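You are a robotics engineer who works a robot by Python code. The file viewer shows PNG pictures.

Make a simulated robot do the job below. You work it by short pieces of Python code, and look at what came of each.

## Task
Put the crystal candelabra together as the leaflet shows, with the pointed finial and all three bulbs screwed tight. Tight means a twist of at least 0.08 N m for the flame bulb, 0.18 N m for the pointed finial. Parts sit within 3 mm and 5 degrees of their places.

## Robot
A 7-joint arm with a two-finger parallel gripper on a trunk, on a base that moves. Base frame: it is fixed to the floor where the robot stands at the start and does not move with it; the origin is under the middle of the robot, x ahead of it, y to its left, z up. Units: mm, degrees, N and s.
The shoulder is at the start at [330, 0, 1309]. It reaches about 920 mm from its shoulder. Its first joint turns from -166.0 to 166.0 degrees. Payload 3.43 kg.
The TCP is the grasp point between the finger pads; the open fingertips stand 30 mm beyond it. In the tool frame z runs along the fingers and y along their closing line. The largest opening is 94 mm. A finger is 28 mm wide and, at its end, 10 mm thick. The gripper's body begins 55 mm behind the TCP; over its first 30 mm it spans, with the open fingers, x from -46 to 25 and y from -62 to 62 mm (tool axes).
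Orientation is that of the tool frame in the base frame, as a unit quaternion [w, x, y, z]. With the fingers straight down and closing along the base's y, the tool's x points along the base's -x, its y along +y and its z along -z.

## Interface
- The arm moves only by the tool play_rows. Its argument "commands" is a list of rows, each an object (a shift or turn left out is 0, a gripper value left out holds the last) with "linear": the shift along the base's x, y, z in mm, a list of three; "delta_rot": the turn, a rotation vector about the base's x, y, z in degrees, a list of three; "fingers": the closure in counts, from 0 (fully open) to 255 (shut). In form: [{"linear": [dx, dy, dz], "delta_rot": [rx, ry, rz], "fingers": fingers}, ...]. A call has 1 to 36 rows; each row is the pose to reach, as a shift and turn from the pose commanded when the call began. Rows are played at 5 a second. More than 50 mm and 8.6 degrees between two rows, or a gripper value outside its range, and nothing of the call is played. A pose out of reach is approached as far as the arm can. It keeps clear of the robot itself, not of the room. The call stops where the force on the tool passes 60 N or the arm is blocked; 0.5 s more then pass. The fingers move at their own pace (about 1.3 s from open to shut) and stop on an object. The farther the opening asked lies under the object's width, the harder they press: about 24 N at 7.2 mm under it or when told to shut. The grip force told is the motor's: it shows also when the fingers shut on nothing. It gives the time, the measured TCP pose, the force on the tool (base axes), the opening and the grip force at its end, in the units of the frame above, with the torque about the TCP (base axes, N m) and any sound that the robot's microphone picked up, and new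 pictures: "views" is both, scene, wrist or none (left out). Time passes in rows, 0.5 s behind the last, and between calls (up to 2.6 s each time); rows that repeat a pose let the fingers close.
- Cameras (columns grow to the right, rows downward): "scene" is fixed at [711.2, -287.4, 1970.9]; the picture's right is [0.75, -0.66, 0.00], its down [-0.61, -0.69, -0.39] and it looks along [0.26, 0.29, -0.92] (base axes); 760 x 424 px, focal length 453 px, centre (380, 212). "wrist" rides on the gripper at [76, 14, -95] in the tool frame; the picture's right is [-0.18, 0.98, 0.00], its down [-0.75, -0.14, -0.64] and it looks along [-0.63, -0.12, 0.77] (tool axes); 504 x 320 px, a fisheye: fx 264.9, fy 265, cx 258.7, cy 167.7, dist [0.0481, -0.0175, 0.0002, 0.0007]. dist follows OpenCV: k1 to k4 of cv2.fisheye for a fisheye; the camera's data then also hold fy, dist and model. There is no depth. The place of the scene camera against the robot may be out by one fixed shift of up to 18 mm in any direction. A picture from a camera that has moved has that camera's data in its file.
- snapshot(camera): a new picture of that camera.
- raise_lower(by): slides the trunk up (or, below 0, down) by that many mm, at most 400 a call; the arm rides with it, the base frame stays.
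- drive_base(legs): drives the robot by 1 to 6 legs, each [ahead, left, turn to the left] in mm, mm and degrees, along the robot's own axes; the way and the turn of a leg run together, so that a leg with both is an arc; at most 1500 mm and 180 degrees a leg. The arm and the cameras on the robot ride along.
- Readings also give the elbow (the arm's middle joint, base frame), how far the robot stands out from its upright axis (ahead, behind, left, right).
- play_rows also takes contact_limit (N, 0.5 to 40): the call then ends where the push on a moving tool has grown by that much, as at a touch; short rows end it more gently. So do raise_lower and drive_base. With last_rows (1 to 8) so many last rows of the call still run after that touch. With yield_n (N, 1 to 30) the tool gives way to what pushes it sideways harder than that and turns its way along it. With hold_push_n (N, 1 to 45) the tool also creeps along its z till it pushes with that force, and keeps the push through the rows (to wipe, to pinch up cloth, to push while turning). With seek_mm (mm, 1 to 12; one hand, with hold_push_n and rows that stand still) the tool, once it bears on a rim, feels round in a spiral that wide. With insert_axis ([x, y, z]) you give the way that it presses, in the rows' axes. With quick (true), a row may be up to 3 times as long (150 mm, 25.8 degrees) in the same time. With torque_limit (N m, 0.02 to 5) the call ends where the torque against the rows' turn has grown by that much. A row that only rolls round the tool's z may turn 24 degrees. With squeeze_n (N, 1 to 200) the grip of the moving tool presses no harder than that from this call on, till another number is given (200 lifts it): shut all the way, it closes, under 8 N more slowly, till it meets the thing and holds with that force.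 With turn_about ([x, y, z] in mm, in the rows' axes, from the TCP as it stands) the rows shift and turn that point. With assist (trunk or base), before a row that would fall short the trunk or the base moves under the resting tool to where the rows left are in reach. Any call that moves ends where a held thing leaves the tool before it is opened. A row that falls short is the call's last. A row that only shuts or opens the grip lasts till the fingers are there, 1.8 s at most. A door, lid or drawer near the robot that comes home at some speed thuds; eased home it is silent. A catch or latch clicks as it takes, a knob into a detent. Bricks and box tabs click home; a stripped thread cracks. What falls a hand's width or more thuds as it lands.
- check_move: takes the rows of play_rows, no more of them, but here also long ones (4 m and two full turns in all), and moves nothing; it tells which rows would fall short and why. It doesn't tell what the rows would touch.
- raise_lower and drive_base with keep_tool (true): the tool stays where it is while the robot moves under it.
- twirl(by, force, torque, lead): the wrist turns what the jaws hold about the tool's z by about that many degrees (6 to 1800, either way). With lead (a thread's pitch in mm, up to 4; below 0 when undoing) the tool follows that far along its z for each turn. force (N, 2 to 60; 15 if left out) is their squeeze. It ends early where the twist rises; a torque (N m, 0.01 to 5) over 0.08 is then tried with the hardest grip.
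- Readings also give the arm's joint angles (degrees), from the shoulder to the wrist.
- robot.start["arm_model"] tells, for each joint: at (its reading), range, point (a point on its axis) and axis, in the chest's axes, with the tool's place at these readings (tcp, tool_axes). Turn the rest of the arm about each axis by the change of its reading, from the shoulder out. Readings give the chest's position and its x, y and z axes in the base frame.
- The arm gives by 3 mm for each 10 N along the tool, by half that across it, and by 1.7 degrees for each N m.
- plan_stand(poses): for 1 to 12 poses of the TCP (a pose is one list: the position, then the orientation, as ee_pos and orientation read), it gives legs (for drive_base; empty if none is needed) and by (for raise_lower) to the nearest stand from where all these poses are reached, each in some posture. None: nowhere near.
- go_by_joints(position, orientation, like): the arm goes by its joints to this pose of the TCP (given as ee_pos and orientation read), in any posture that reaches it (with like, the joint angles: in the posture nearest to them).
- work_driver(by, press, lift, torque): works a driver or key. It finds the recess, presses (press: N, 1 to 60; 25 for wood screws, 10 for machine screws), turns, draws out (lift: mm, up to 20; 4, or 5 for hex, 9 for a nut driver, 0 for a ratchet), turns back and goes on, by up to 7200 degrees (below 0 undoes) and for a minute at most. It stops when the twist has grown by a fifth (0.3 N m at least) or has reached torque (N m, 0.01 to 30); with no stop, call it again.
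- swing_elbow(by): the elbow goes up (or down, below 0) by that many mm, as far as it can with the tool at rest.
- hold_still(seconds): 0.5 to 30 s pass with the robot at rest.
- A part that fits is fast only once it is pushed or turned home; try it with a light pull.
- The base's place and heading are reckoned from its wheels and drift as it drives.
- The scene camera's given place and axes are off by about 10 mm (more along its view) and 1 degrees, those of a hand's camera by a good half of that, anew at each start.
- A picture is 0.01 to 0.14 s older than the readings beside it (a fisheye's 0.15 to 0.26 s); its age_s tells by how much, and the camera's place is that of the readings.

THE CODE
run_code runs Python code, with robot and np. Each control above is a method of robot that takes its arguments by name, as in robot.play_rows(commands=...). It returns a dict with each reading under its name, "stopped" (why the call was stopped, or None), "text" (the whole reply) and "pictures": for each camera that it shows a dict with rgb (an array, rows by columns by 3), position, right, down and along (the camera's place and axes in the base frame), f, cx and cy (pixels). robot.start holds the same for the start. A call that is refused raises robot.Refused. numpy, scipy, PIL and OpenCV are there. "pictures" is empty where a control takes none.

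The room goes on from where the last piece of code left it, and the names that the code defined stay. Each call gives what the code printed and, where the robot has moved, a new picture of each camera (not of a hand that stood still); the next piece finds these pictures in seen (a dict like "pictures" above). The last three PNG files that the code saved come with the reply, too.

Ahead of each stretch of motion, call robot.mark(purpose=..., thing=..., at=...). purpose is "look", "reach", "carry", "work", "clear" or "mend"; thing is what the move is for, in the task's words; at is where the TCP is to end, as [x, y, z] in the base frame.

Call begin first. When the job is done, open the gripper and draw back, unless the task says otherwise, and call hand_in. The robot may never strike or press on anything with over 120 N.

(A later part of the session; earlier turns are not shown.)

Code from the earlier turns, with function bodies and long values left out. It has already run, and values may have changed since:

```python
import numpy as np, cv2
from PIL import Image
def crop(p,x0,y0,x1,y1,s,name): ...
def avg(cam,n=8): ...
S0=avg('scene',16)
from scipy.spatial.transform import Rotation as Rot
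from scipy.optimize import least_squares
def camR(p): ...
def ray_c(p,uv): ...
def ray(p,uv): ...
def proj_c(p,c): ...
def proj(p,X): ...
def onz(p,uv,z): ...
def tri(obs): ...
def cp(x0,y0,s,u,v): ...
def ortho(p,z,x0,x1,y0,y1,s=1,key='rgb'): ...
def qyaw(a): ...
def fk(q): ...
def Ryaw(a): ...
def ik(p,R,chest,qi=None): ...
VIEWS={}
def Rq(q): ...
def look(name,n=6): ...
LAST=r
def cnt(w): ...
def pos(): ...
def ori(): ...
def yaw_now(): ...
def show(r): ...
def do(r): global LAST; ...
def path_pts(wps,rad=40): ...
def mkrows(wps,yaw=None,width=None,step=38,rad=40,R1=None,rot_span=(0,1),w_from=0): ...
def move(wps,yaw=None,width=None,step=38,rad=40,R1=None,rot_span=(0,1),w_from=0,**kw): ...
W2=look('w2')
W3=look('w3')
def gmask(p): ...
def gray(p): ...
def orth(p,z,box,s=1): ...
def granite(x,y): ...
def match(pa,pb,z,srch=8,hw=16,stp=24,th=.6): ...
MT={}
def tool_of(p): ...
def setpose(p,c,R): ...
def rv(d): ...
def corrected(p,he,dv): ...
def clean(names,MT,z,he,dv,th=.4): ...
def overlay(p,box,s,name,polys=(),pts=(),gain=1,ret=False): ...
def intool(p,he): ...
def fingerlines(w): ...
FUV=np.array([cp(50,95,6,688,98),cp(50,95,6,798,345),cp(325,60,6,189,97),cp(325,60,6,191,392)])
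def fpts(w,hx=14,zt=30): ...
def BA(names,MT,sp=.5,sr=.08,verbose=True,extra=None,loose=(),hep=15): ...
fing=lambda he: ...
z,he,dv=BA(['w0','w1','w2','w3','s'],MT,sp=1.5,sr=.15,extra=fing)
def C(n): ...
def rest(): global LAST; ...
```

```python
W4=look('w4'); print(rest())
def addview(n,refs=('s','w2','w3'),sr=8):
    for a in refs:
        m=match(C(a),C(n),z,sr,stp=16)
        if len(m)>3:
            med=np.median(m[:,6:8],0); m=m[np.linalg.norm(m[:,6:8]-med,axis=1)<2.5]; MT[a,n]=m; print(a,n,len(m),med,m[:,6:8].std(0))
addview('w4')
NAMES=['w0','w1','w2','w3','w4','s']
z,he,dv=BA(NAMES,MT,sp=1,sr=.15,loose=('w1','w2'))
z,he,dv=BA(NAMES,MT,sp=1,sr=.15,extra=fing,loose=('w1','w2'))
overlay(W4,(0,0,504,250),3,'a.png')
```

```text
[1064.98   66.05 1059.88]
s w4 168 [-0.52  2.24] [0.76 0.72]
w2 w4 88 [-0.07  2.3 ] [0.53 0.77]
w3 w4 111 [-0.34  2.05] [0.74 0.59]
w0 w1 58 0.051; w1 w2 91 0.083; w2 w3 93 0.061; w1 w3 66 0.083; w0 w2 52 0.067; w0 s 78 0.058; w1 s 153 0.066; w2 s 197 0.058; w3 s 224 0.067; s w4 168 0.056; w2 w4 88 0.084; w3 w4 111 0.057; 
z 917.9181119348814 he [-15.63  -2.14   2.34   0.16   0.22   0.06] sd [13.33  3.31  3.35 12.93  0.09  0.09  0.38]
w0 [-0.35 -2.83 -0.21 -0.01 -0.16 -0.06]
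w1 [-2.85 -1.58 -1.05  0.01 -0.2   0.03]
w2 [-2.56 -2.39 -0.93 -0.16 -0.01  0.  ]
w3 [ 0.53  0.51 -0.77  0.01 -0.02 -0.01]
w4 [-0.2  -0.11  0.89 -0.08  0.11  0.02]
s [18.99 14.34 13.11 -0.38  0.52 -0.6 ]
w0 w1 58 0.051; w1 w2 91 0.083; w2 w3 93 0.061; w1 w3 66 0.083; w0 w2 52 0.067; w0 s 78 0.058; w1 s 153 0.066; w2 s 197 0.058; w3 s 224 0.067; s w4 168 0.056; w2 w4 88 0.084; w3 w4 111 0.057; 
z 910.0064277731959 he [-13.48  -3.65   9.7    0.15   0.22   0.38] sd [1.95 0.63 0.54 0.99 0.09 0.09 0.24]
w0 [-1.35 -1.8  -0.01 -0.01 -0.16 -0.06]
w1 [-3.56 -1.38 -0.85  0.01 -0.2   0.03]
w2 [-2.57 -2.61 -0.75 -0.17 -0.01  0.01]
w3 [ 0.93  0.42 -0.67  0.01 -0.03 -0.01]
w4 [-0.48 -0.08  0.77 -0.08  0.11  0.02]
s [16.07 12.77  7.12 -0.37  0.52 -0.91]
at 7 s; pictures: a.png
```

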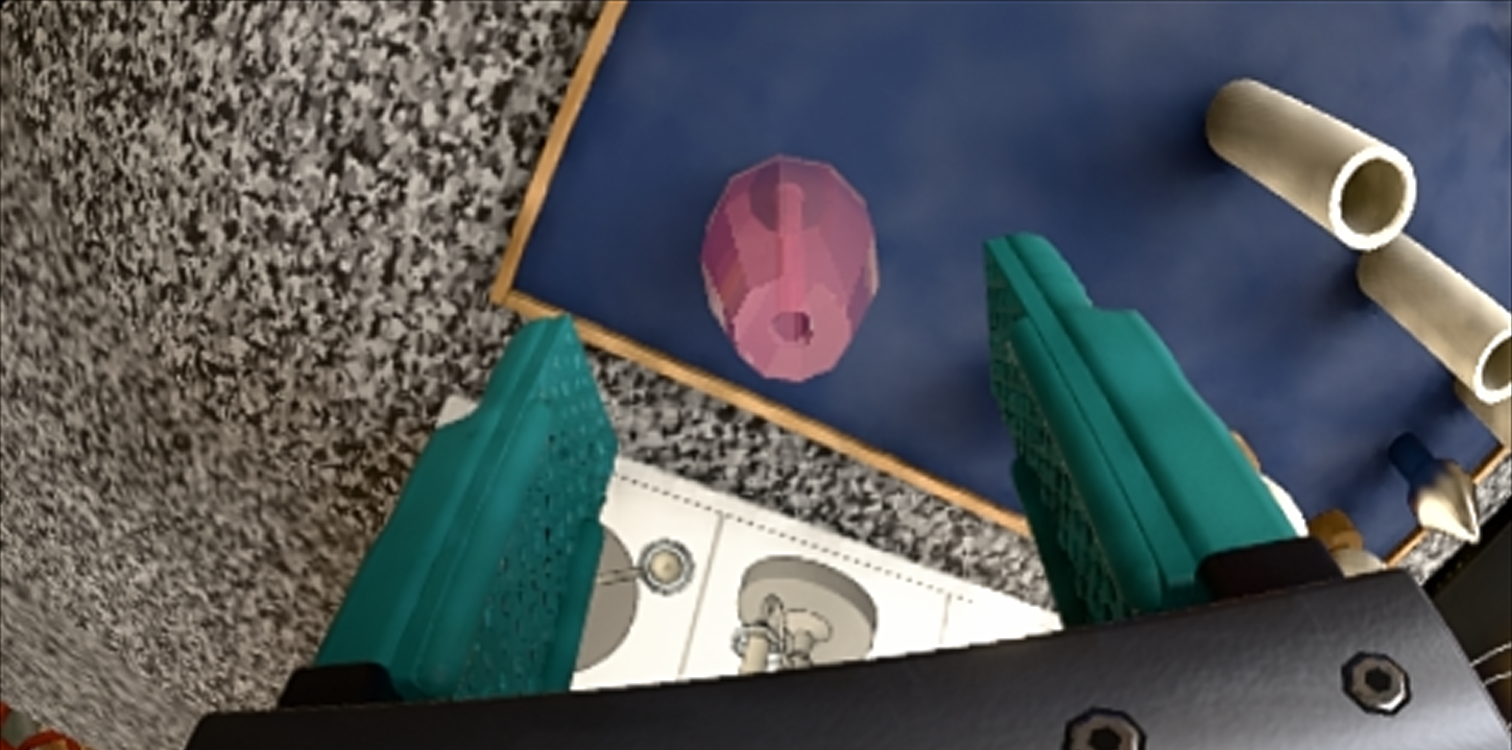

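```python
def circ(c,r,n=48,ph=0):
    a=np.linspace(0,2*np.pi,n+1)+np.radians(ph); return np.c_[c[0]+r*np.cos(a),c[1]+r*np.sin(a),np.full(n+1,c[2])]
def fingerlines(w,hx=13.6): 
    out=[]
    for sg in(1,-1):
        Pq=np.array([[hx,sg*w/2,-40],[hx,sg*w/2,30],[-hx,sg*w/2,30],[-hx,sg*w/2,-40]])
        out.append(np.vstack([np.linspace(Pq[i],Pq[i+1],10) for i in range(3)]))
    return out
overlay(W4,(220,45,310,135),11,'a.png')
overlay(intool(W4,he),(135,95,225,195),10,'b.png',fingerlines(66),gain=1.6)
overlay(intool(W4,he),(315,68,405,168),10,'c.png',fingerlines(66),gain=2)
```

```text
at 7 s; pictures: a.png, b.png, c.png
```

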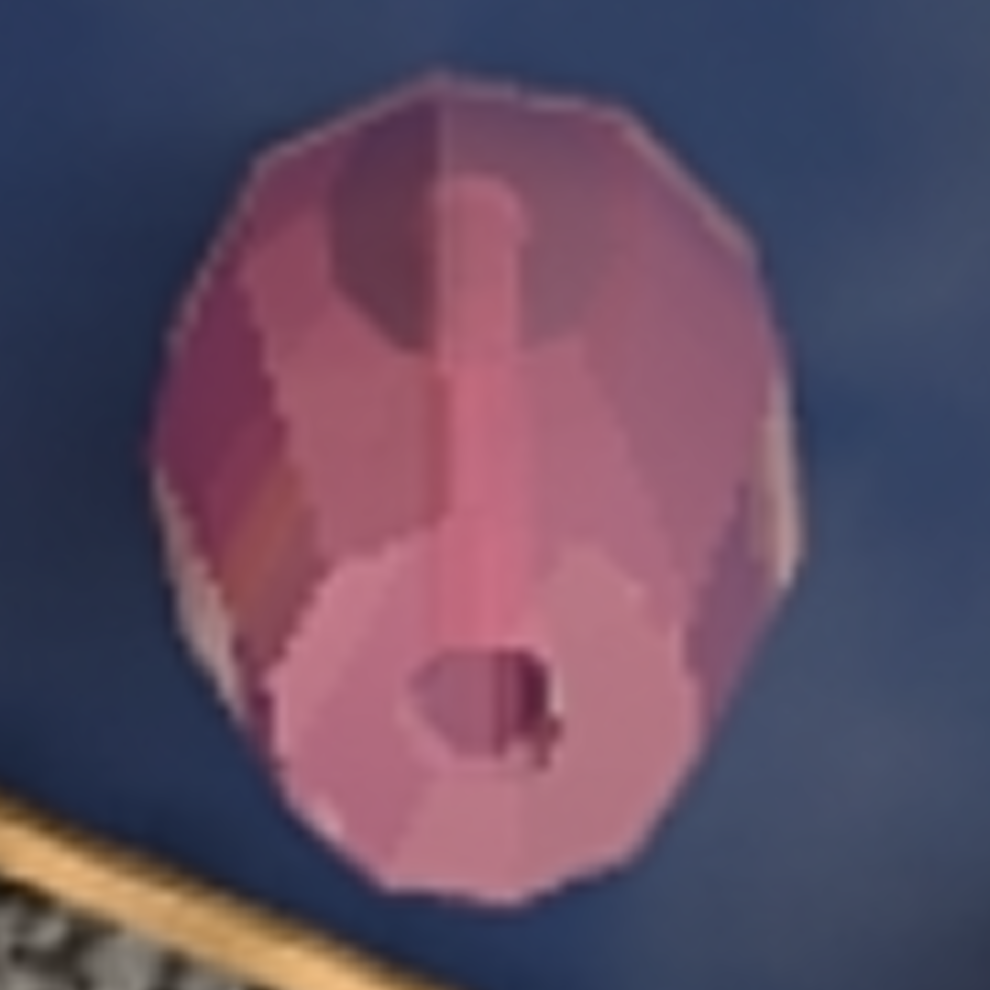

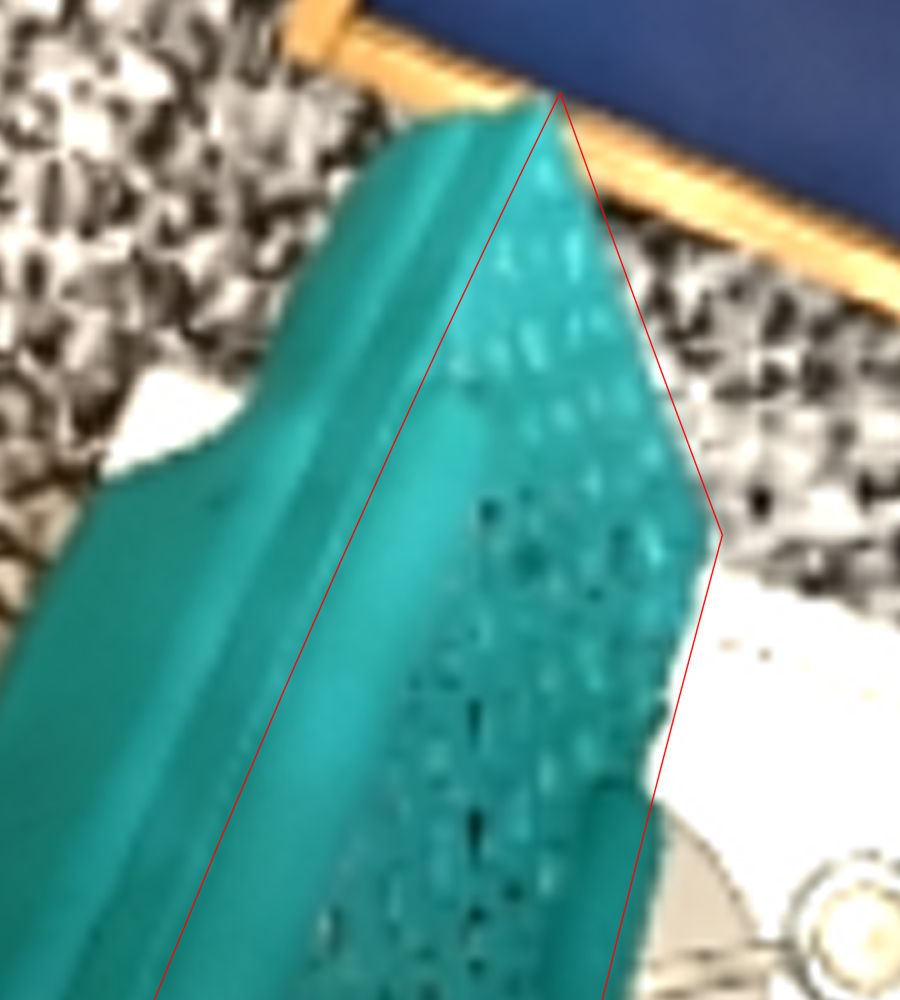

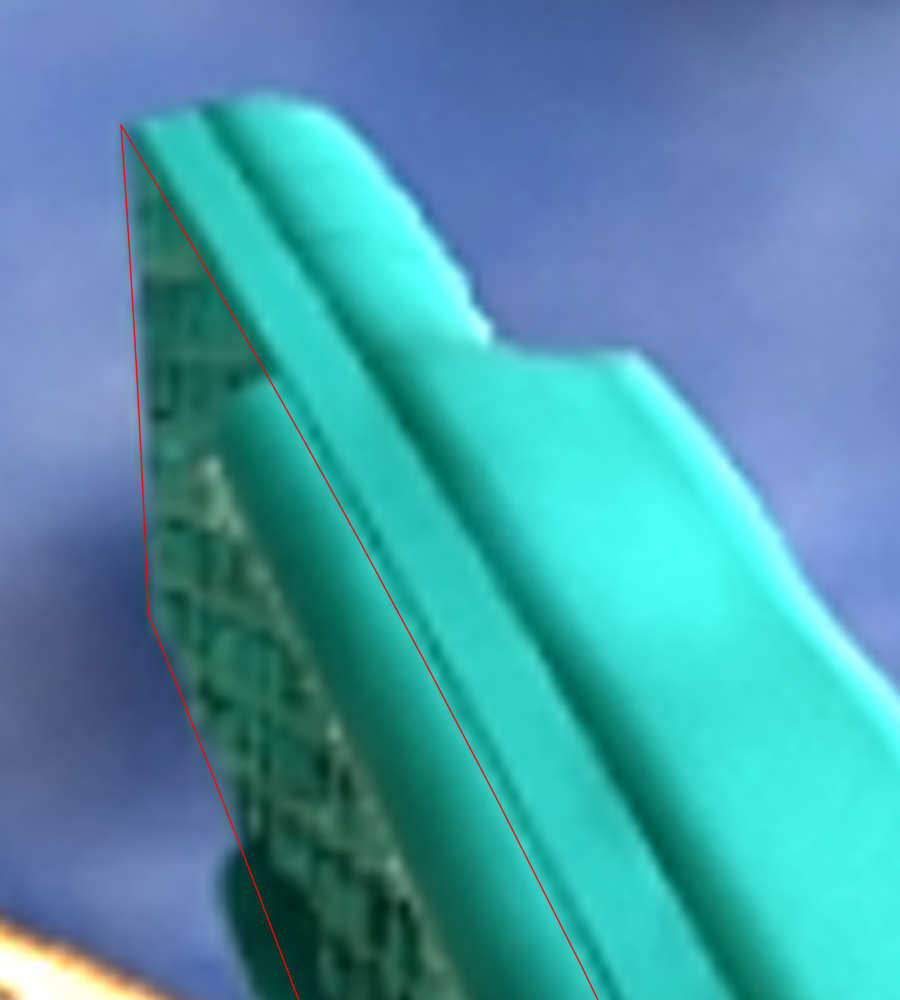

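```python
FUV2=np.array([cp(135,95,10,548,97),cp(135,95,10,710,527),cp(315,68,10,128,126),cp(315,68,10,155,612)])
def fres(he,hx,dl): 
    c=intool(W2,he); return np.r_[(proj(c,fpts(94.1+dl,hx))-FUV).ravel()/.7,(proj(c,fpts(66+dl,hx))-FUV2).ravel()/.4]
r=least_squares(lambda x:np.r_[fres(x[:6],x[6],x[7]),(x[3:5]-he[3:5])/.1,(x[6]-14)/.3],np.r_[he,14,1]); print(r.x,r.fun)
hx,dl=r.x[6:8]
fing=lambda he:fres(he,hx,dl)/2
z,he,dv=BA(NAMES,MT,sp=1,sr=.15,extra=fing,loose=('w1',))
top,e=tri([(C('s'),cp(370,160,20,398,335)),(C('w3'),cp(295,90,12,543,622)),(C('w4'),cp(220,45,11,486,712))]); print('top',top,e)
bot,e=tri([(C('w3'),cp(295,90,12,370,228)),(C('w4'),cp(220,45,11,478,218))]); print('bot',bot,e)
# ring vertices
for uv in [(442,72),(620,107),(755,245),(260,155),(150,450),(795,575)]:
    zs=np.arange(930,1000,10.); print(uv,[(int(zz),)+tuple(np.round([np.hypot(*d),np.degrees(np.arctan2(d[1],d[0]))],1).tolist()) for zz in zs for d in [(onz(C('w4'),cp(220,45,11,*uv),zz)[0]-top)[:2]]])
for uv in [(385,890),(515,908),(632,860),(700,750),(275,680),(330,575),(440,520),(580,545),(405,695),(555,720)]:
    d=(onz(C('w4'),cp(220,45,11,*uv),top[2])[0]-top)[:2]; print(uv,np.hypot(*d).round(1),np.degrees(np.arctan2(d[1],d[0])).round(0))
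print('collar',tri([(C('s'),cp(365,225,6,470,437)),(C('w1'),cp(130,40,4,740,535)),(C('w2'),cp(130,20,4,435,408)),(C('w3'),cp(0,0,3,218,131))]))
overlay(W2,(210,100,270,190),11,'a.png'); overlay(W3,(0,15,100,105),10,'b.png'); overlay(S0,(425,275,470,315),20,'c.png')
```

```text
[-12.7   -3.31   8.16   0.17   0.21   0.42  13.64   1.95] [ 0.08 -1.36 -0.34 -0.14 -0.27  1.15 -0.97 -0.1   0.11 -0.08  0.09  1.69  0.31 -0.39  0.24 -0.89  0.22 -0.07 -1.2 ]
w0 w1 58 0.051; w1 w2 91 0.084; w2 w3 93 0.061; w1 w3 66 0.083; w0 w2 52 0.067; w0 s 78 0.059; w1 s 153 0.066; w2 s 197 0.058; w3 s 224 0.067; s w4 168 0.056; w2 w4 88 0.084; w3 w4 111 0.057; 
z 913.8783606280055 he [-12.77  -3.34   8.23   0.19   0.22   0.38] sd [1.5  0.36 0.33 0.56 0.08 0.08 0.17]
w0 [ 1.64 -0.04 -0.24  0.03 -0.16 -0.06]
w1 [-1.53  0.37 -1.08  0.05 -0.2   0.03]
w2 [-1.21 -1.44 -0.96 -0.13 -0.01  0.  ]
w3 [ 1.67  0.99 -0.59  0.04 -0.01 -0.01]
w4 [-0.5   0.4   1.63 -0.05  0.14  0.01]
s [17.21 15.    4.25 -0.38  0.53 -0.92]
top [1071.78   72.84 1005.98] [-0.2  -0.15 -0.02 -0.04 -0.05 -0.01]
bot [1071.76   73.21  917.08] [ 0.11 -0.04 -0.07 -0.  ]
(442, 72) [(930, 15.7, -136.8), (940, 18.3, -138.2), (950, 21.0, -139.2), (960, 23.6, -140.0), (970, 26.2, -140.6), (980, 28.9, -141.2), (990, 31.5, -141.6)]
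(620, 107) [(930, 16.8, 174.0), (940, 18.7, -179.2), (950, 20.8, -173.6), (960, 23.0, -169.1), (970, 25.4, -165.4), (980, 27.9, -162.4), (990, 30.4, -159.8)]
(755, 245) [(930, 21.6, 129.4), (940, 21.1, 138.5), (950, 21.2, 147.8), (960, 21.8, 156.9), (970, 22.9, 165.3), (980, 24.4, 172.7), (990, 26.3, 179.2)]
(260, 155) [(930, 18.6, -85.1), (940, 19.7, -93.5), (950, 21.2, -100.9), (960, 22.9, -107.3), (970, 24.9, -112.7), (980, 27.1, -117.2), (990, 29.4, -121.1)]
(150, 450) [(930, 29.9, -25.3), (940, 27.1, -31.5), (950, 24.6, -39.0), (960, 22.7, -48.1), (970, 21.4, -58.5), (980, 20.9, -69.7), (990, 21.3, -81.1)]
(795, 575) [(930, 37.1, 79.2), (940, 33.0, 83.2), (950, 29.2, 88.3), (960, 25.6, 94.9), (970, 22.5, 103.4), (980, 20.1, 114.3), (990, 18.5, 127.6)]
(385, 890) 12.6 8.0
(515, 908) 12.6 42.0
(632, 860) 12.5 76.0
(700, 750) 12.0 113.0
(275, 680) 11.6 -66.0
(330, 575) 11.7 -101.0
(440, 520) 11.7 -134.0
(580, 545) 11.1 -172.0
(405, 695) 4.5 -69.0
(555, 720) 3.8 117.0
collar (array([ 950.17, -219.19, 1038.82]), array([-0.27,  0.3 ,  0.06, -0.21,  0.03,  0.14, -0.03,  0.21]))
at 7 s; pictures: a.png, b.png, c.png
```

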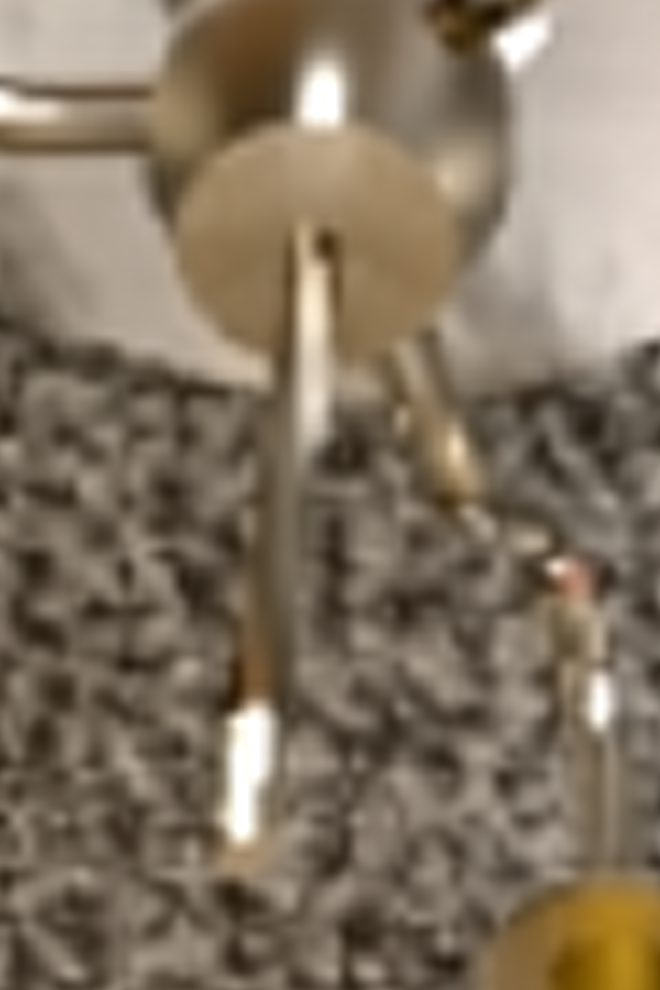

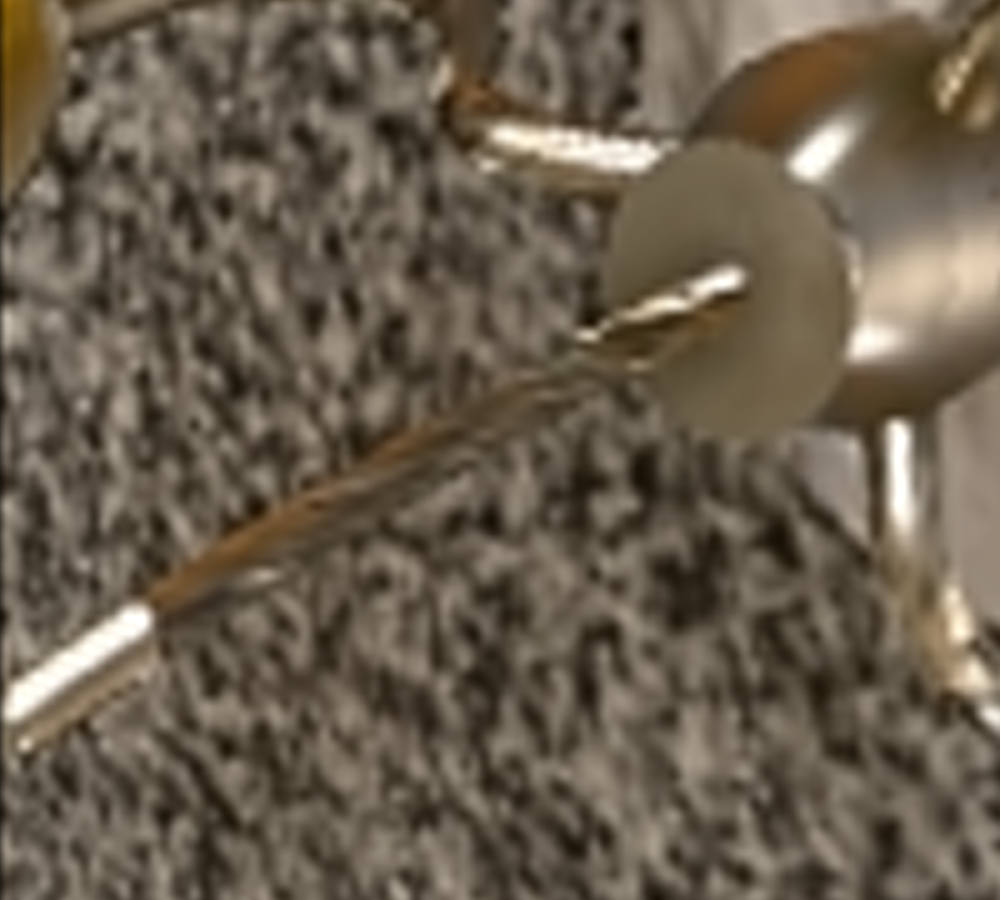

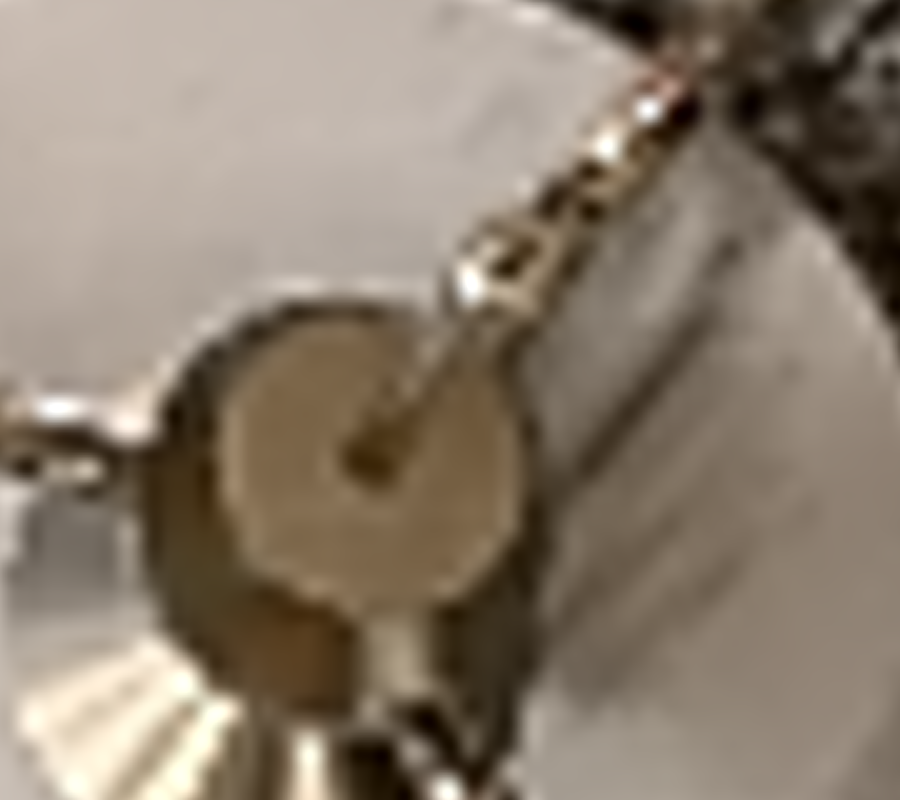

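```python
col,e=tri([(C('s'),cp(425,275,20,374,462)),(C('w1'),cp(130,40,4,740,535)),(C('w2'),cp(210,100,11,317,246)),(C('w3'),cp(0,15,10,728,288))]); print(col,e)
def onaxis(p,uv,xy):
    r=least_squares(lambda t:proj(p,[xy[0],xy[1],t[0]])[0]-uv,[1050.]); return r.x[0].round(1),r.fun
print('rod top',onaxis(C('w2'),cp(210,100,11,243,858),col),'thread start',tri([(C('w2'),cp(210,100,11,260,718)),(C('w3'),cp(0,15,10,135,645))]))
def cyl(p,xy,r,z0,z1):
    d=np.array(xy[:2])-p['position'][:2]; n=np.array([-d[1],d[0]])/np.linalg.norm(d)
    return [np.linspace(np.r_[xy[:2]+s*r*n,z0],np.r_[xy[:2]+s*r*n,z1],12) for s in(1,-1)]+[circ([xy[0],xy[1],z0],r),circ([xy[0],xy[1],z1],r)]
overlay(C('w2'),(210,100,270,190),11,'a.png',cyl(C('w2'),col,2.6,col[2],1139)+[circ(col,15)]); overlay(C('w3'),(0,15,100,105),10,'b.png',cyl(C('w3'),col,2.6,col[2],1139)+[circ(col,15)])
pk=lambda c,zb:[circ([c[0],c[1],zb+h],r,10,42) for h,r in[(0,12),(26,21),(56,21),(82,12),(82,3.9),(0,3.9)]]
overlay(C('w4'),(220,45,310,135),11,'c.png',pk(top,924))
```

```text
[ 950.35 -219.34 1038.69] [-0.48  0.1  -0.05 -0.16 -0.04 -0.04 -0.06  0.34]
rod top (np.float64(1140.6), array([-0.61, -0.08])) thread start (array([ 950.51, -218.95, 1124.29]), array([-0.3 ,  1.45,  0.49, -1.03]))
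at 7 s; pictures: a.png, b.png, c.png
```

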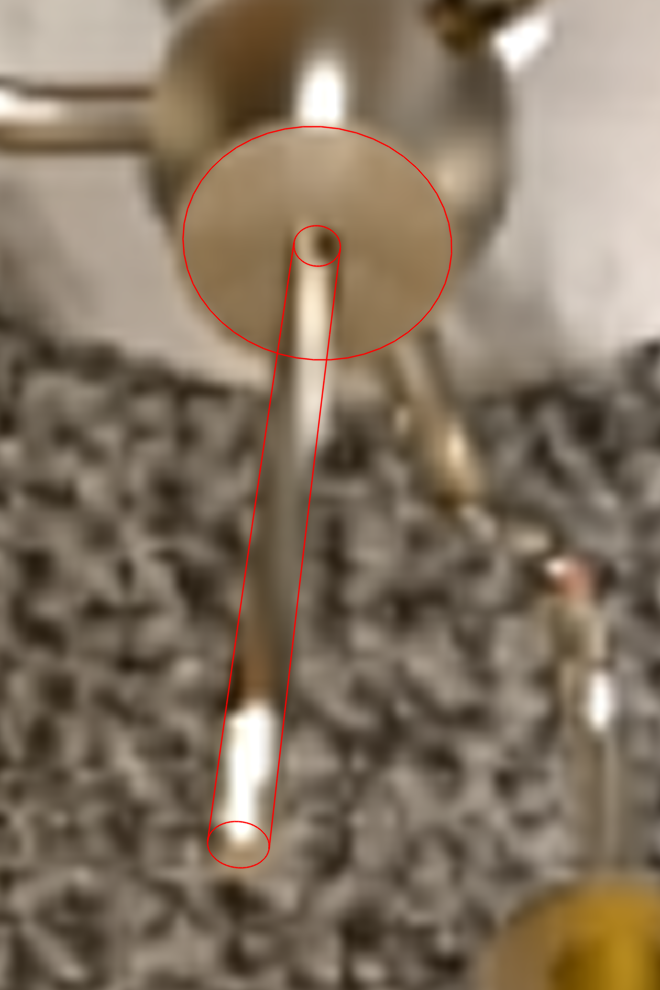

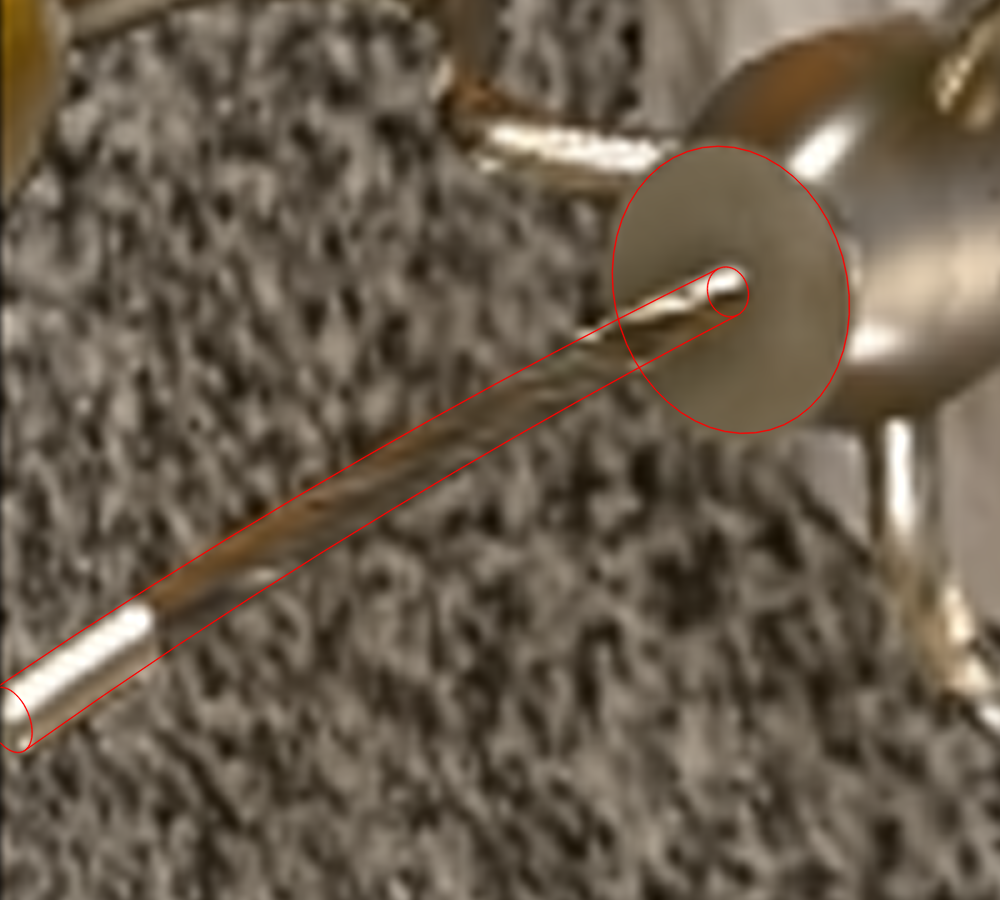

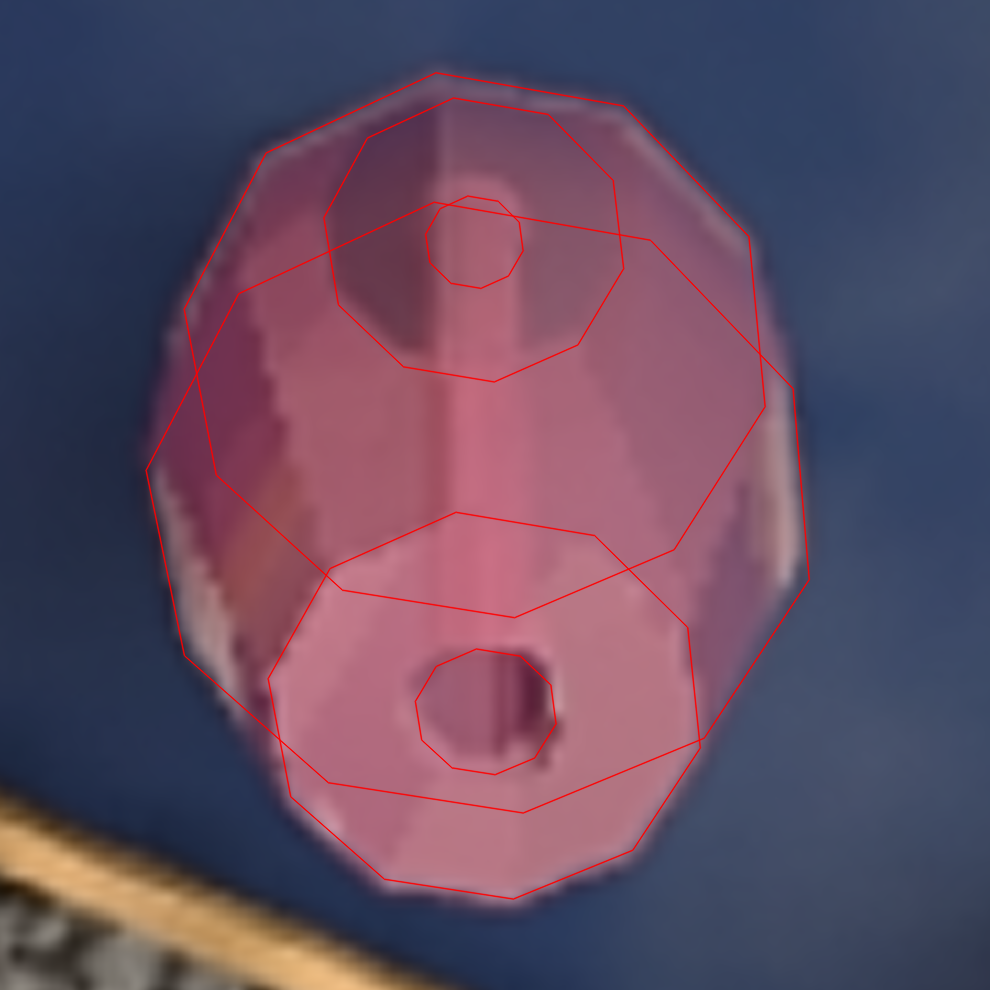

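```python
def true_tool(n):
    t,R=tool_of(VIEWS[n]); d=dv.get(n,np.zeros(6)); return t+d[:3],rv(d[3:])@R
def settrue(n):
    global LAST
    t,R=true_tool(n); q=Rot.from_matrix(R).as_quat(); LAST=dict(LAST); LAST['ee_pos']=list(t); LAST['orientation']=[q[3],q[0],q[1],q[2]]
    print('true tool',t,'yaw %.1f'%yaw_now(),'tilt',np.degrees(R[:2,2]))
def loc(n,refs=('s','w2','w3'),nimg=6,new=True):
    if new: look(n,nimg)
    dv[n]=np.zeros(6)
    for it in range(2):
        ms=[]
        for a in refs:
            m=match(C(a),C(n),z,8,stp=16)
            if len(m)>3:
                med=np.median(m[:,6:8],0); m=m[np.linalg.norm(m[:,6:8]-med,axis=1)<(3 if it==0 else .8)]; MT[a,n]=m; ms.append(np.c_[onz(C(a),m[:,:2],z),m[:,2:4]])
        if not ms: print('no matches'); break
        ms=np.vstack(ms)
        f=lambda x:np.r_[(proj(corrected(VIEWS[n],he,x),ms[:,:3])-ms[:,3:]).ravel()/.12,x[:3]/2,x[3:]/.2]
        r=least_squares(f,dv[n],loss='soft_l1',f_scale=2); dv[n]=r.x
    else: print(n,len(ms),'rms %.3f'%(r.fun[:-6].std()*.12),'dv',r.x,'sd',np.sqrt(np.diag(np.linalg.inv(r.jac.T@r.jac))))
    settrue(n); return C(n)
def grasp(p,yaw=None,sq=15,step=28,via=(),**kw):
    rows=mkrows(list(via)+[p],yaw,None,step,rad=25,rot_span=(0,.6))
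    rows.append(dict(rows[-1])); rows.append(dict(rows[-1],fingers=255))
    return do(robot.play_rows(commands=rows,squeeze_n=sq,**kw))
settrue('w4')
robot.mark(purpose='reach',thing='pink crystal',at=[1072,73,973])
grasp([1071.8,72.9,973],yaw=42,sq=18,via=[[1071.8,72.9,1025]])
```

```text
true tool [1064.48   66.45 1061.51] yaw 44.8 tilt [ 0.1  -0.05]
t 10.6 pos [1072.7, 72.9, 973.0] yaw 42.2 tilt [-0.04  0.11] F [-0.4, 1.2, 0.0] T [0.05, -0.03, 0.0] w 42.0 ff 16.2 stopped None
    {'mean force': [-0.47, 0.19, 0.11], "joints allow a turn about the tool's z of": [160.0, -190.0]}
at 11 s; pictures: scene, wrist
```

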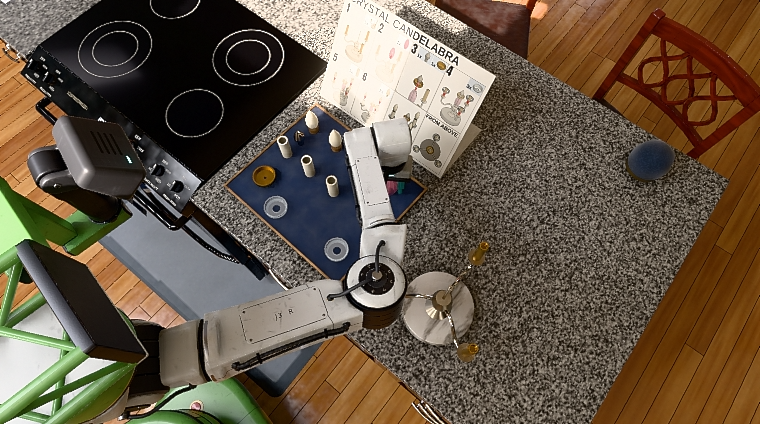

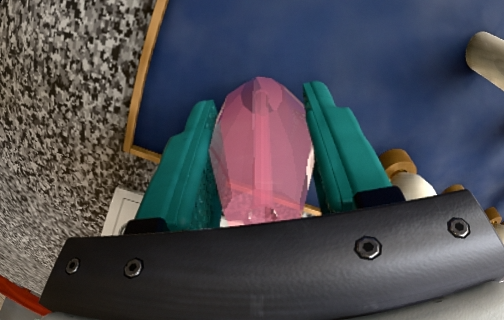

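```python
c=loc('w5',('s','w3','w4'))
pk=lambda c,zb,ph=42:[circ([c[0],c[1],zb+h],r,10,ph) for h,r in[(0,12),(31,21),(57,21),(88,12),(88,3.9),(0,3.9)]]
overlay(c,(190,60,340,240),6,'a.png',pk(top,918))
overlay(c,(190,60,340,240),6,'b.png')
```

```text
w5 203 rms 0.049 dv [ 2.37  0.77 -1.54  0.04 -0.11 -0.03] sd [0.03 0.04 0.08 0.02 0.01 0.01]
true tool [1073.46   72.86  971.58] yaw 42.0 tilt [-0.07  0.22]
at 11 s; pictures: a.png, b.png
```

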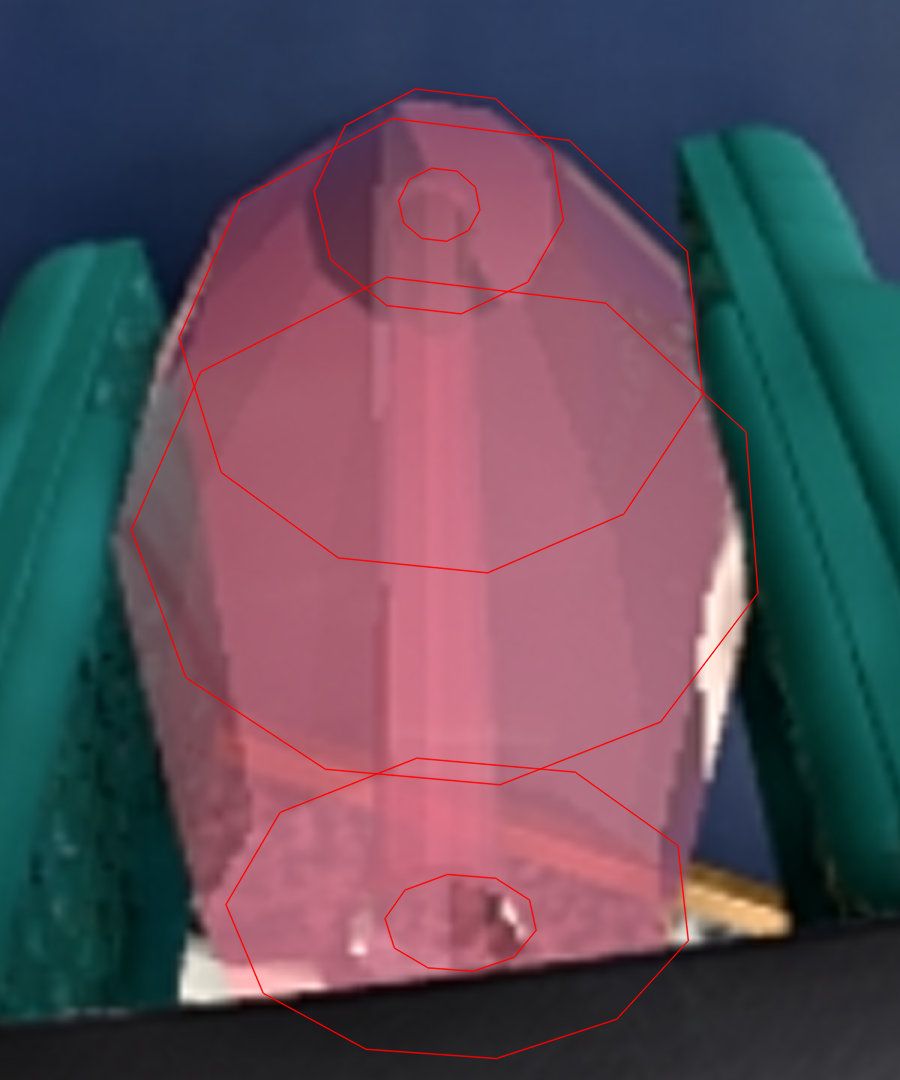

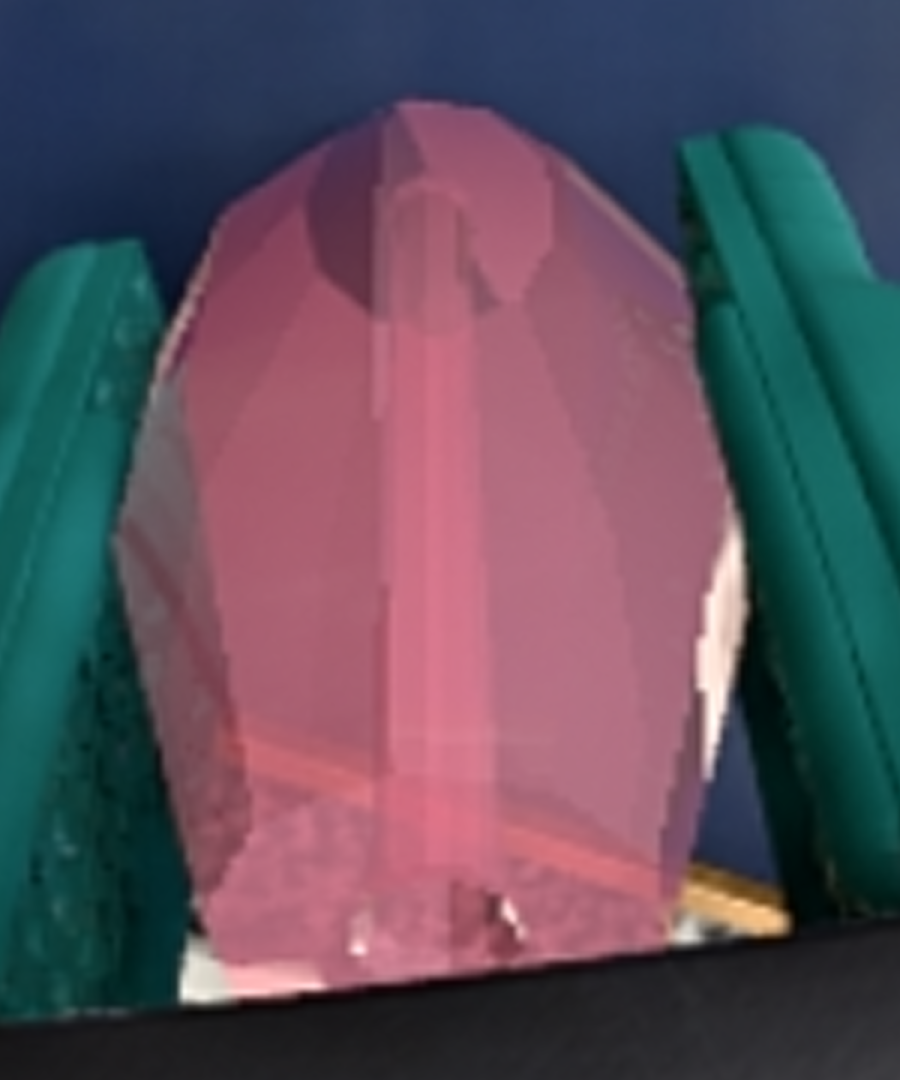

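```python
t,R=true_tool('w5')
for uv,zz in[((437,930),1006),((431,218),918),((431,218),920),((431,218),922)]:
    X=onz(c,cp(190,60,6,*uv),zz)[0]; print(X,R.T@(X-t))
print(tri([(C('w4'),cp(220,45,11,478,220)),(c,cp(190,60,6,431,218))]))
robot.mark(purpose='carry',thing='pink crystal',at=[950,-219,1092])
move([[1073,73,1090],[1010,-75,1222],[950.5,-219,1218]],yaw=10,rad=70,rot_span=(.15,1))
```

```text
[1072.79   72.06 1006.  ] [  0.97  -0.03 -34.42]
[1073.36   72.93  918.  ] [ 0.12 -0.08 53.58]
[1072.6    72.45  920.  ] [ 1.01  0.08 51.58]
[1071.84   71.96  922.  ] [ 1.9   0.23 49.58]
(array([1069.18,   70.58,  928.66]), array([-0.8 , -0.11,  0.51,  0.05]))
t 11.7 pos [1067.7, 60.3, 1082.7] yaw 39.3 tilt [0.43 0.15] F [-1.2, 0.9, 0.2] T [0.01, -0.02, -0.01] w 34.8 ff 0.1 stopped stopped in row 5: the held thing left the tool; the commanded pose is now the measured one
    {"joints allow a turn about the tool's z of": [150.0, -190.0], 'stopped in row 5': 'the held thing left the tool; the commanded pose is now the measured one'}
at 12 s; pictures: scene, wrist
```

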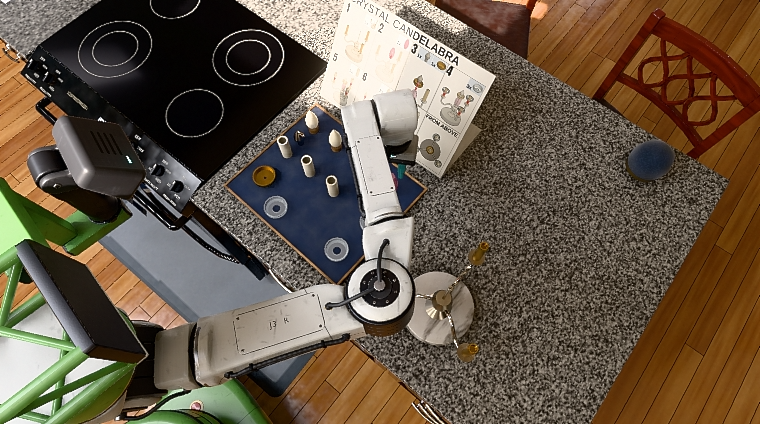

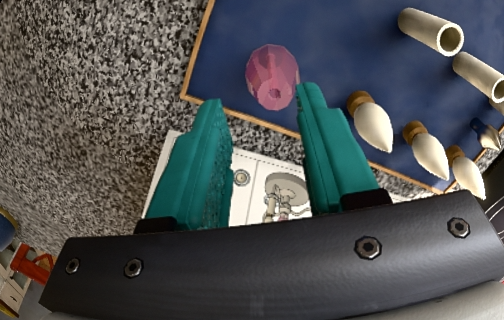

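```python
c=loc('w6',('s','w2','w3'))
overlay(c,(190,20,340,240),5,'a.png',cyl(c,col,2.5,col[2],1140.5)+[circ(col,15.7)])
overlay(c,(190,60,340,240),6,'b.png')
```

```text
w6 451 rms 0.057 dv [ 0.73  1.81 -0.59  0.1  -0.   -0.09] sd [0.04 0.04 0.07 0.01 0.01 0.01]
true tool [1067.97   61.55 1080.97] yaw 39.0 tilt [0.18 0.18]
at 13 s; pictures: a.png, b.png
```

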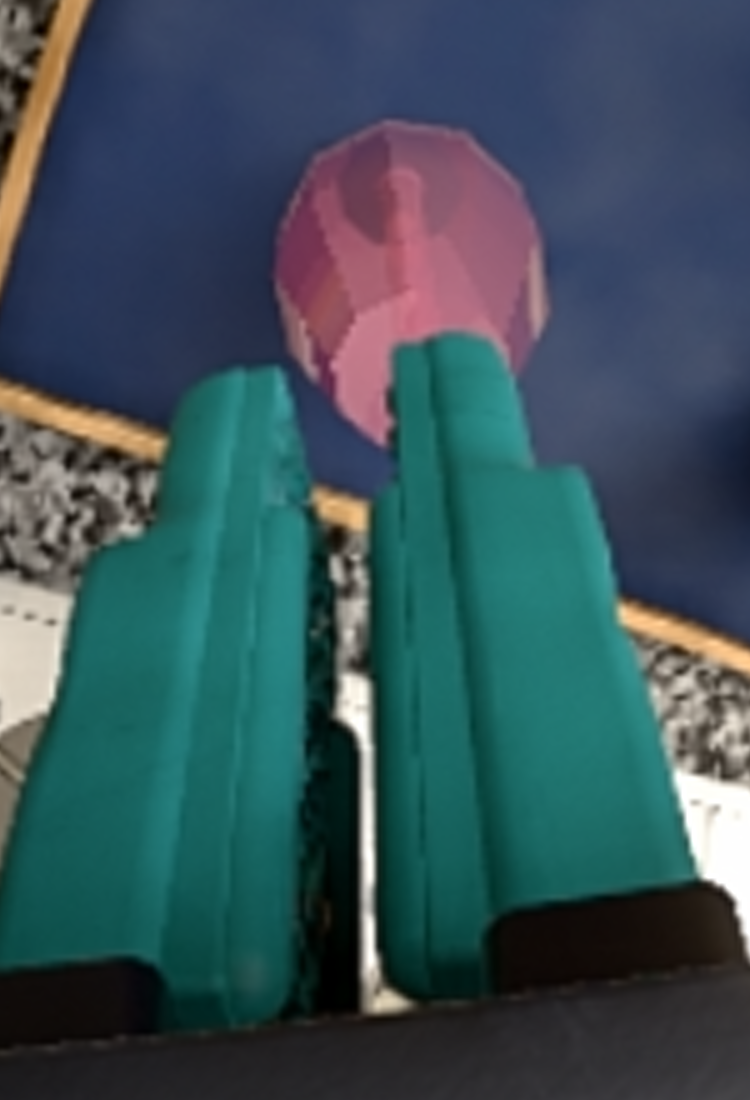

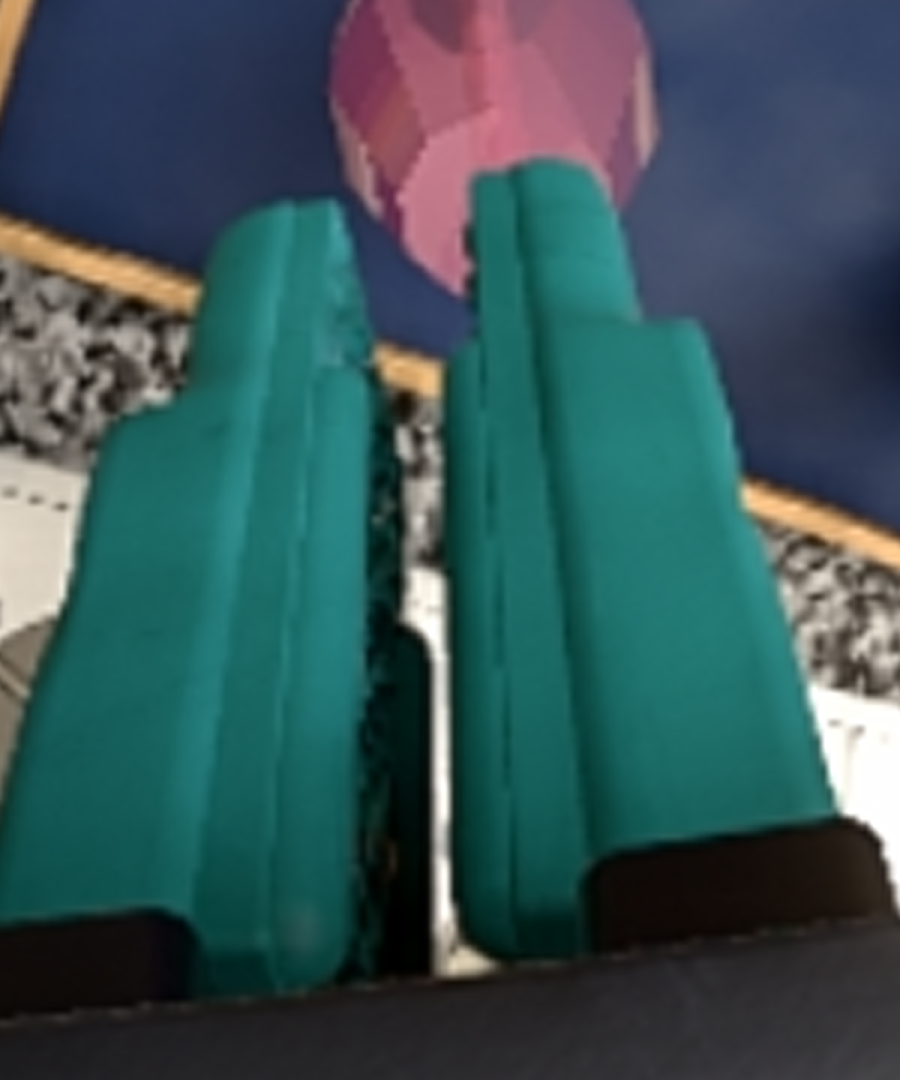

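```python
def enh(p,box,s,name,lo=2,hi=98):
    x0,y0,x1,y1=box; a=p['f32'][y0:y1,x0:x1] if 'f32' in p else p['rgb'][y0:y1,x0:x1].astype(np.float32)
    l,h=np.percentile(a,lo,axis=(0,1)),np.percentile(a,hi,axis=(0,1)); a=np.clip((a-l)/(h-l),0,1)*255
    a=np.clip(cv2.resize(a.astype(np.float32),None,fx=s,fy=s,interpolation=cv2.INTER_CUBIC),0,255).astype(np.uint8)
    if name: Image.fromarray(a).save(name)
    return a
Image.fromarray(np.hstack([enh(VIEWS['w5'],(238,72,288,152),10,None),enh(VIEWS['w4'],(240,50,290,130),10,None)])).save('a.png')
c=loc('w6b',('s','w3','w4'))
overlay(c,(190,20,340,240),5,'b.png',pk(top,918))
overlay(c,(335,0,504,210),5,'c.png')
```

```text
w6b 509 rms 0.040 dv [ 0.74  1.8  -0.61  0.09 -0.   -0.09] sd [0.03 0.04 0.07 0.01 0.01 0.01]
true tool [1067.98   61.55 1080.96] yaw 39.0 tilt [0.18 0.17]
at 13 s; pictures: a.png, b.png, c.png
```

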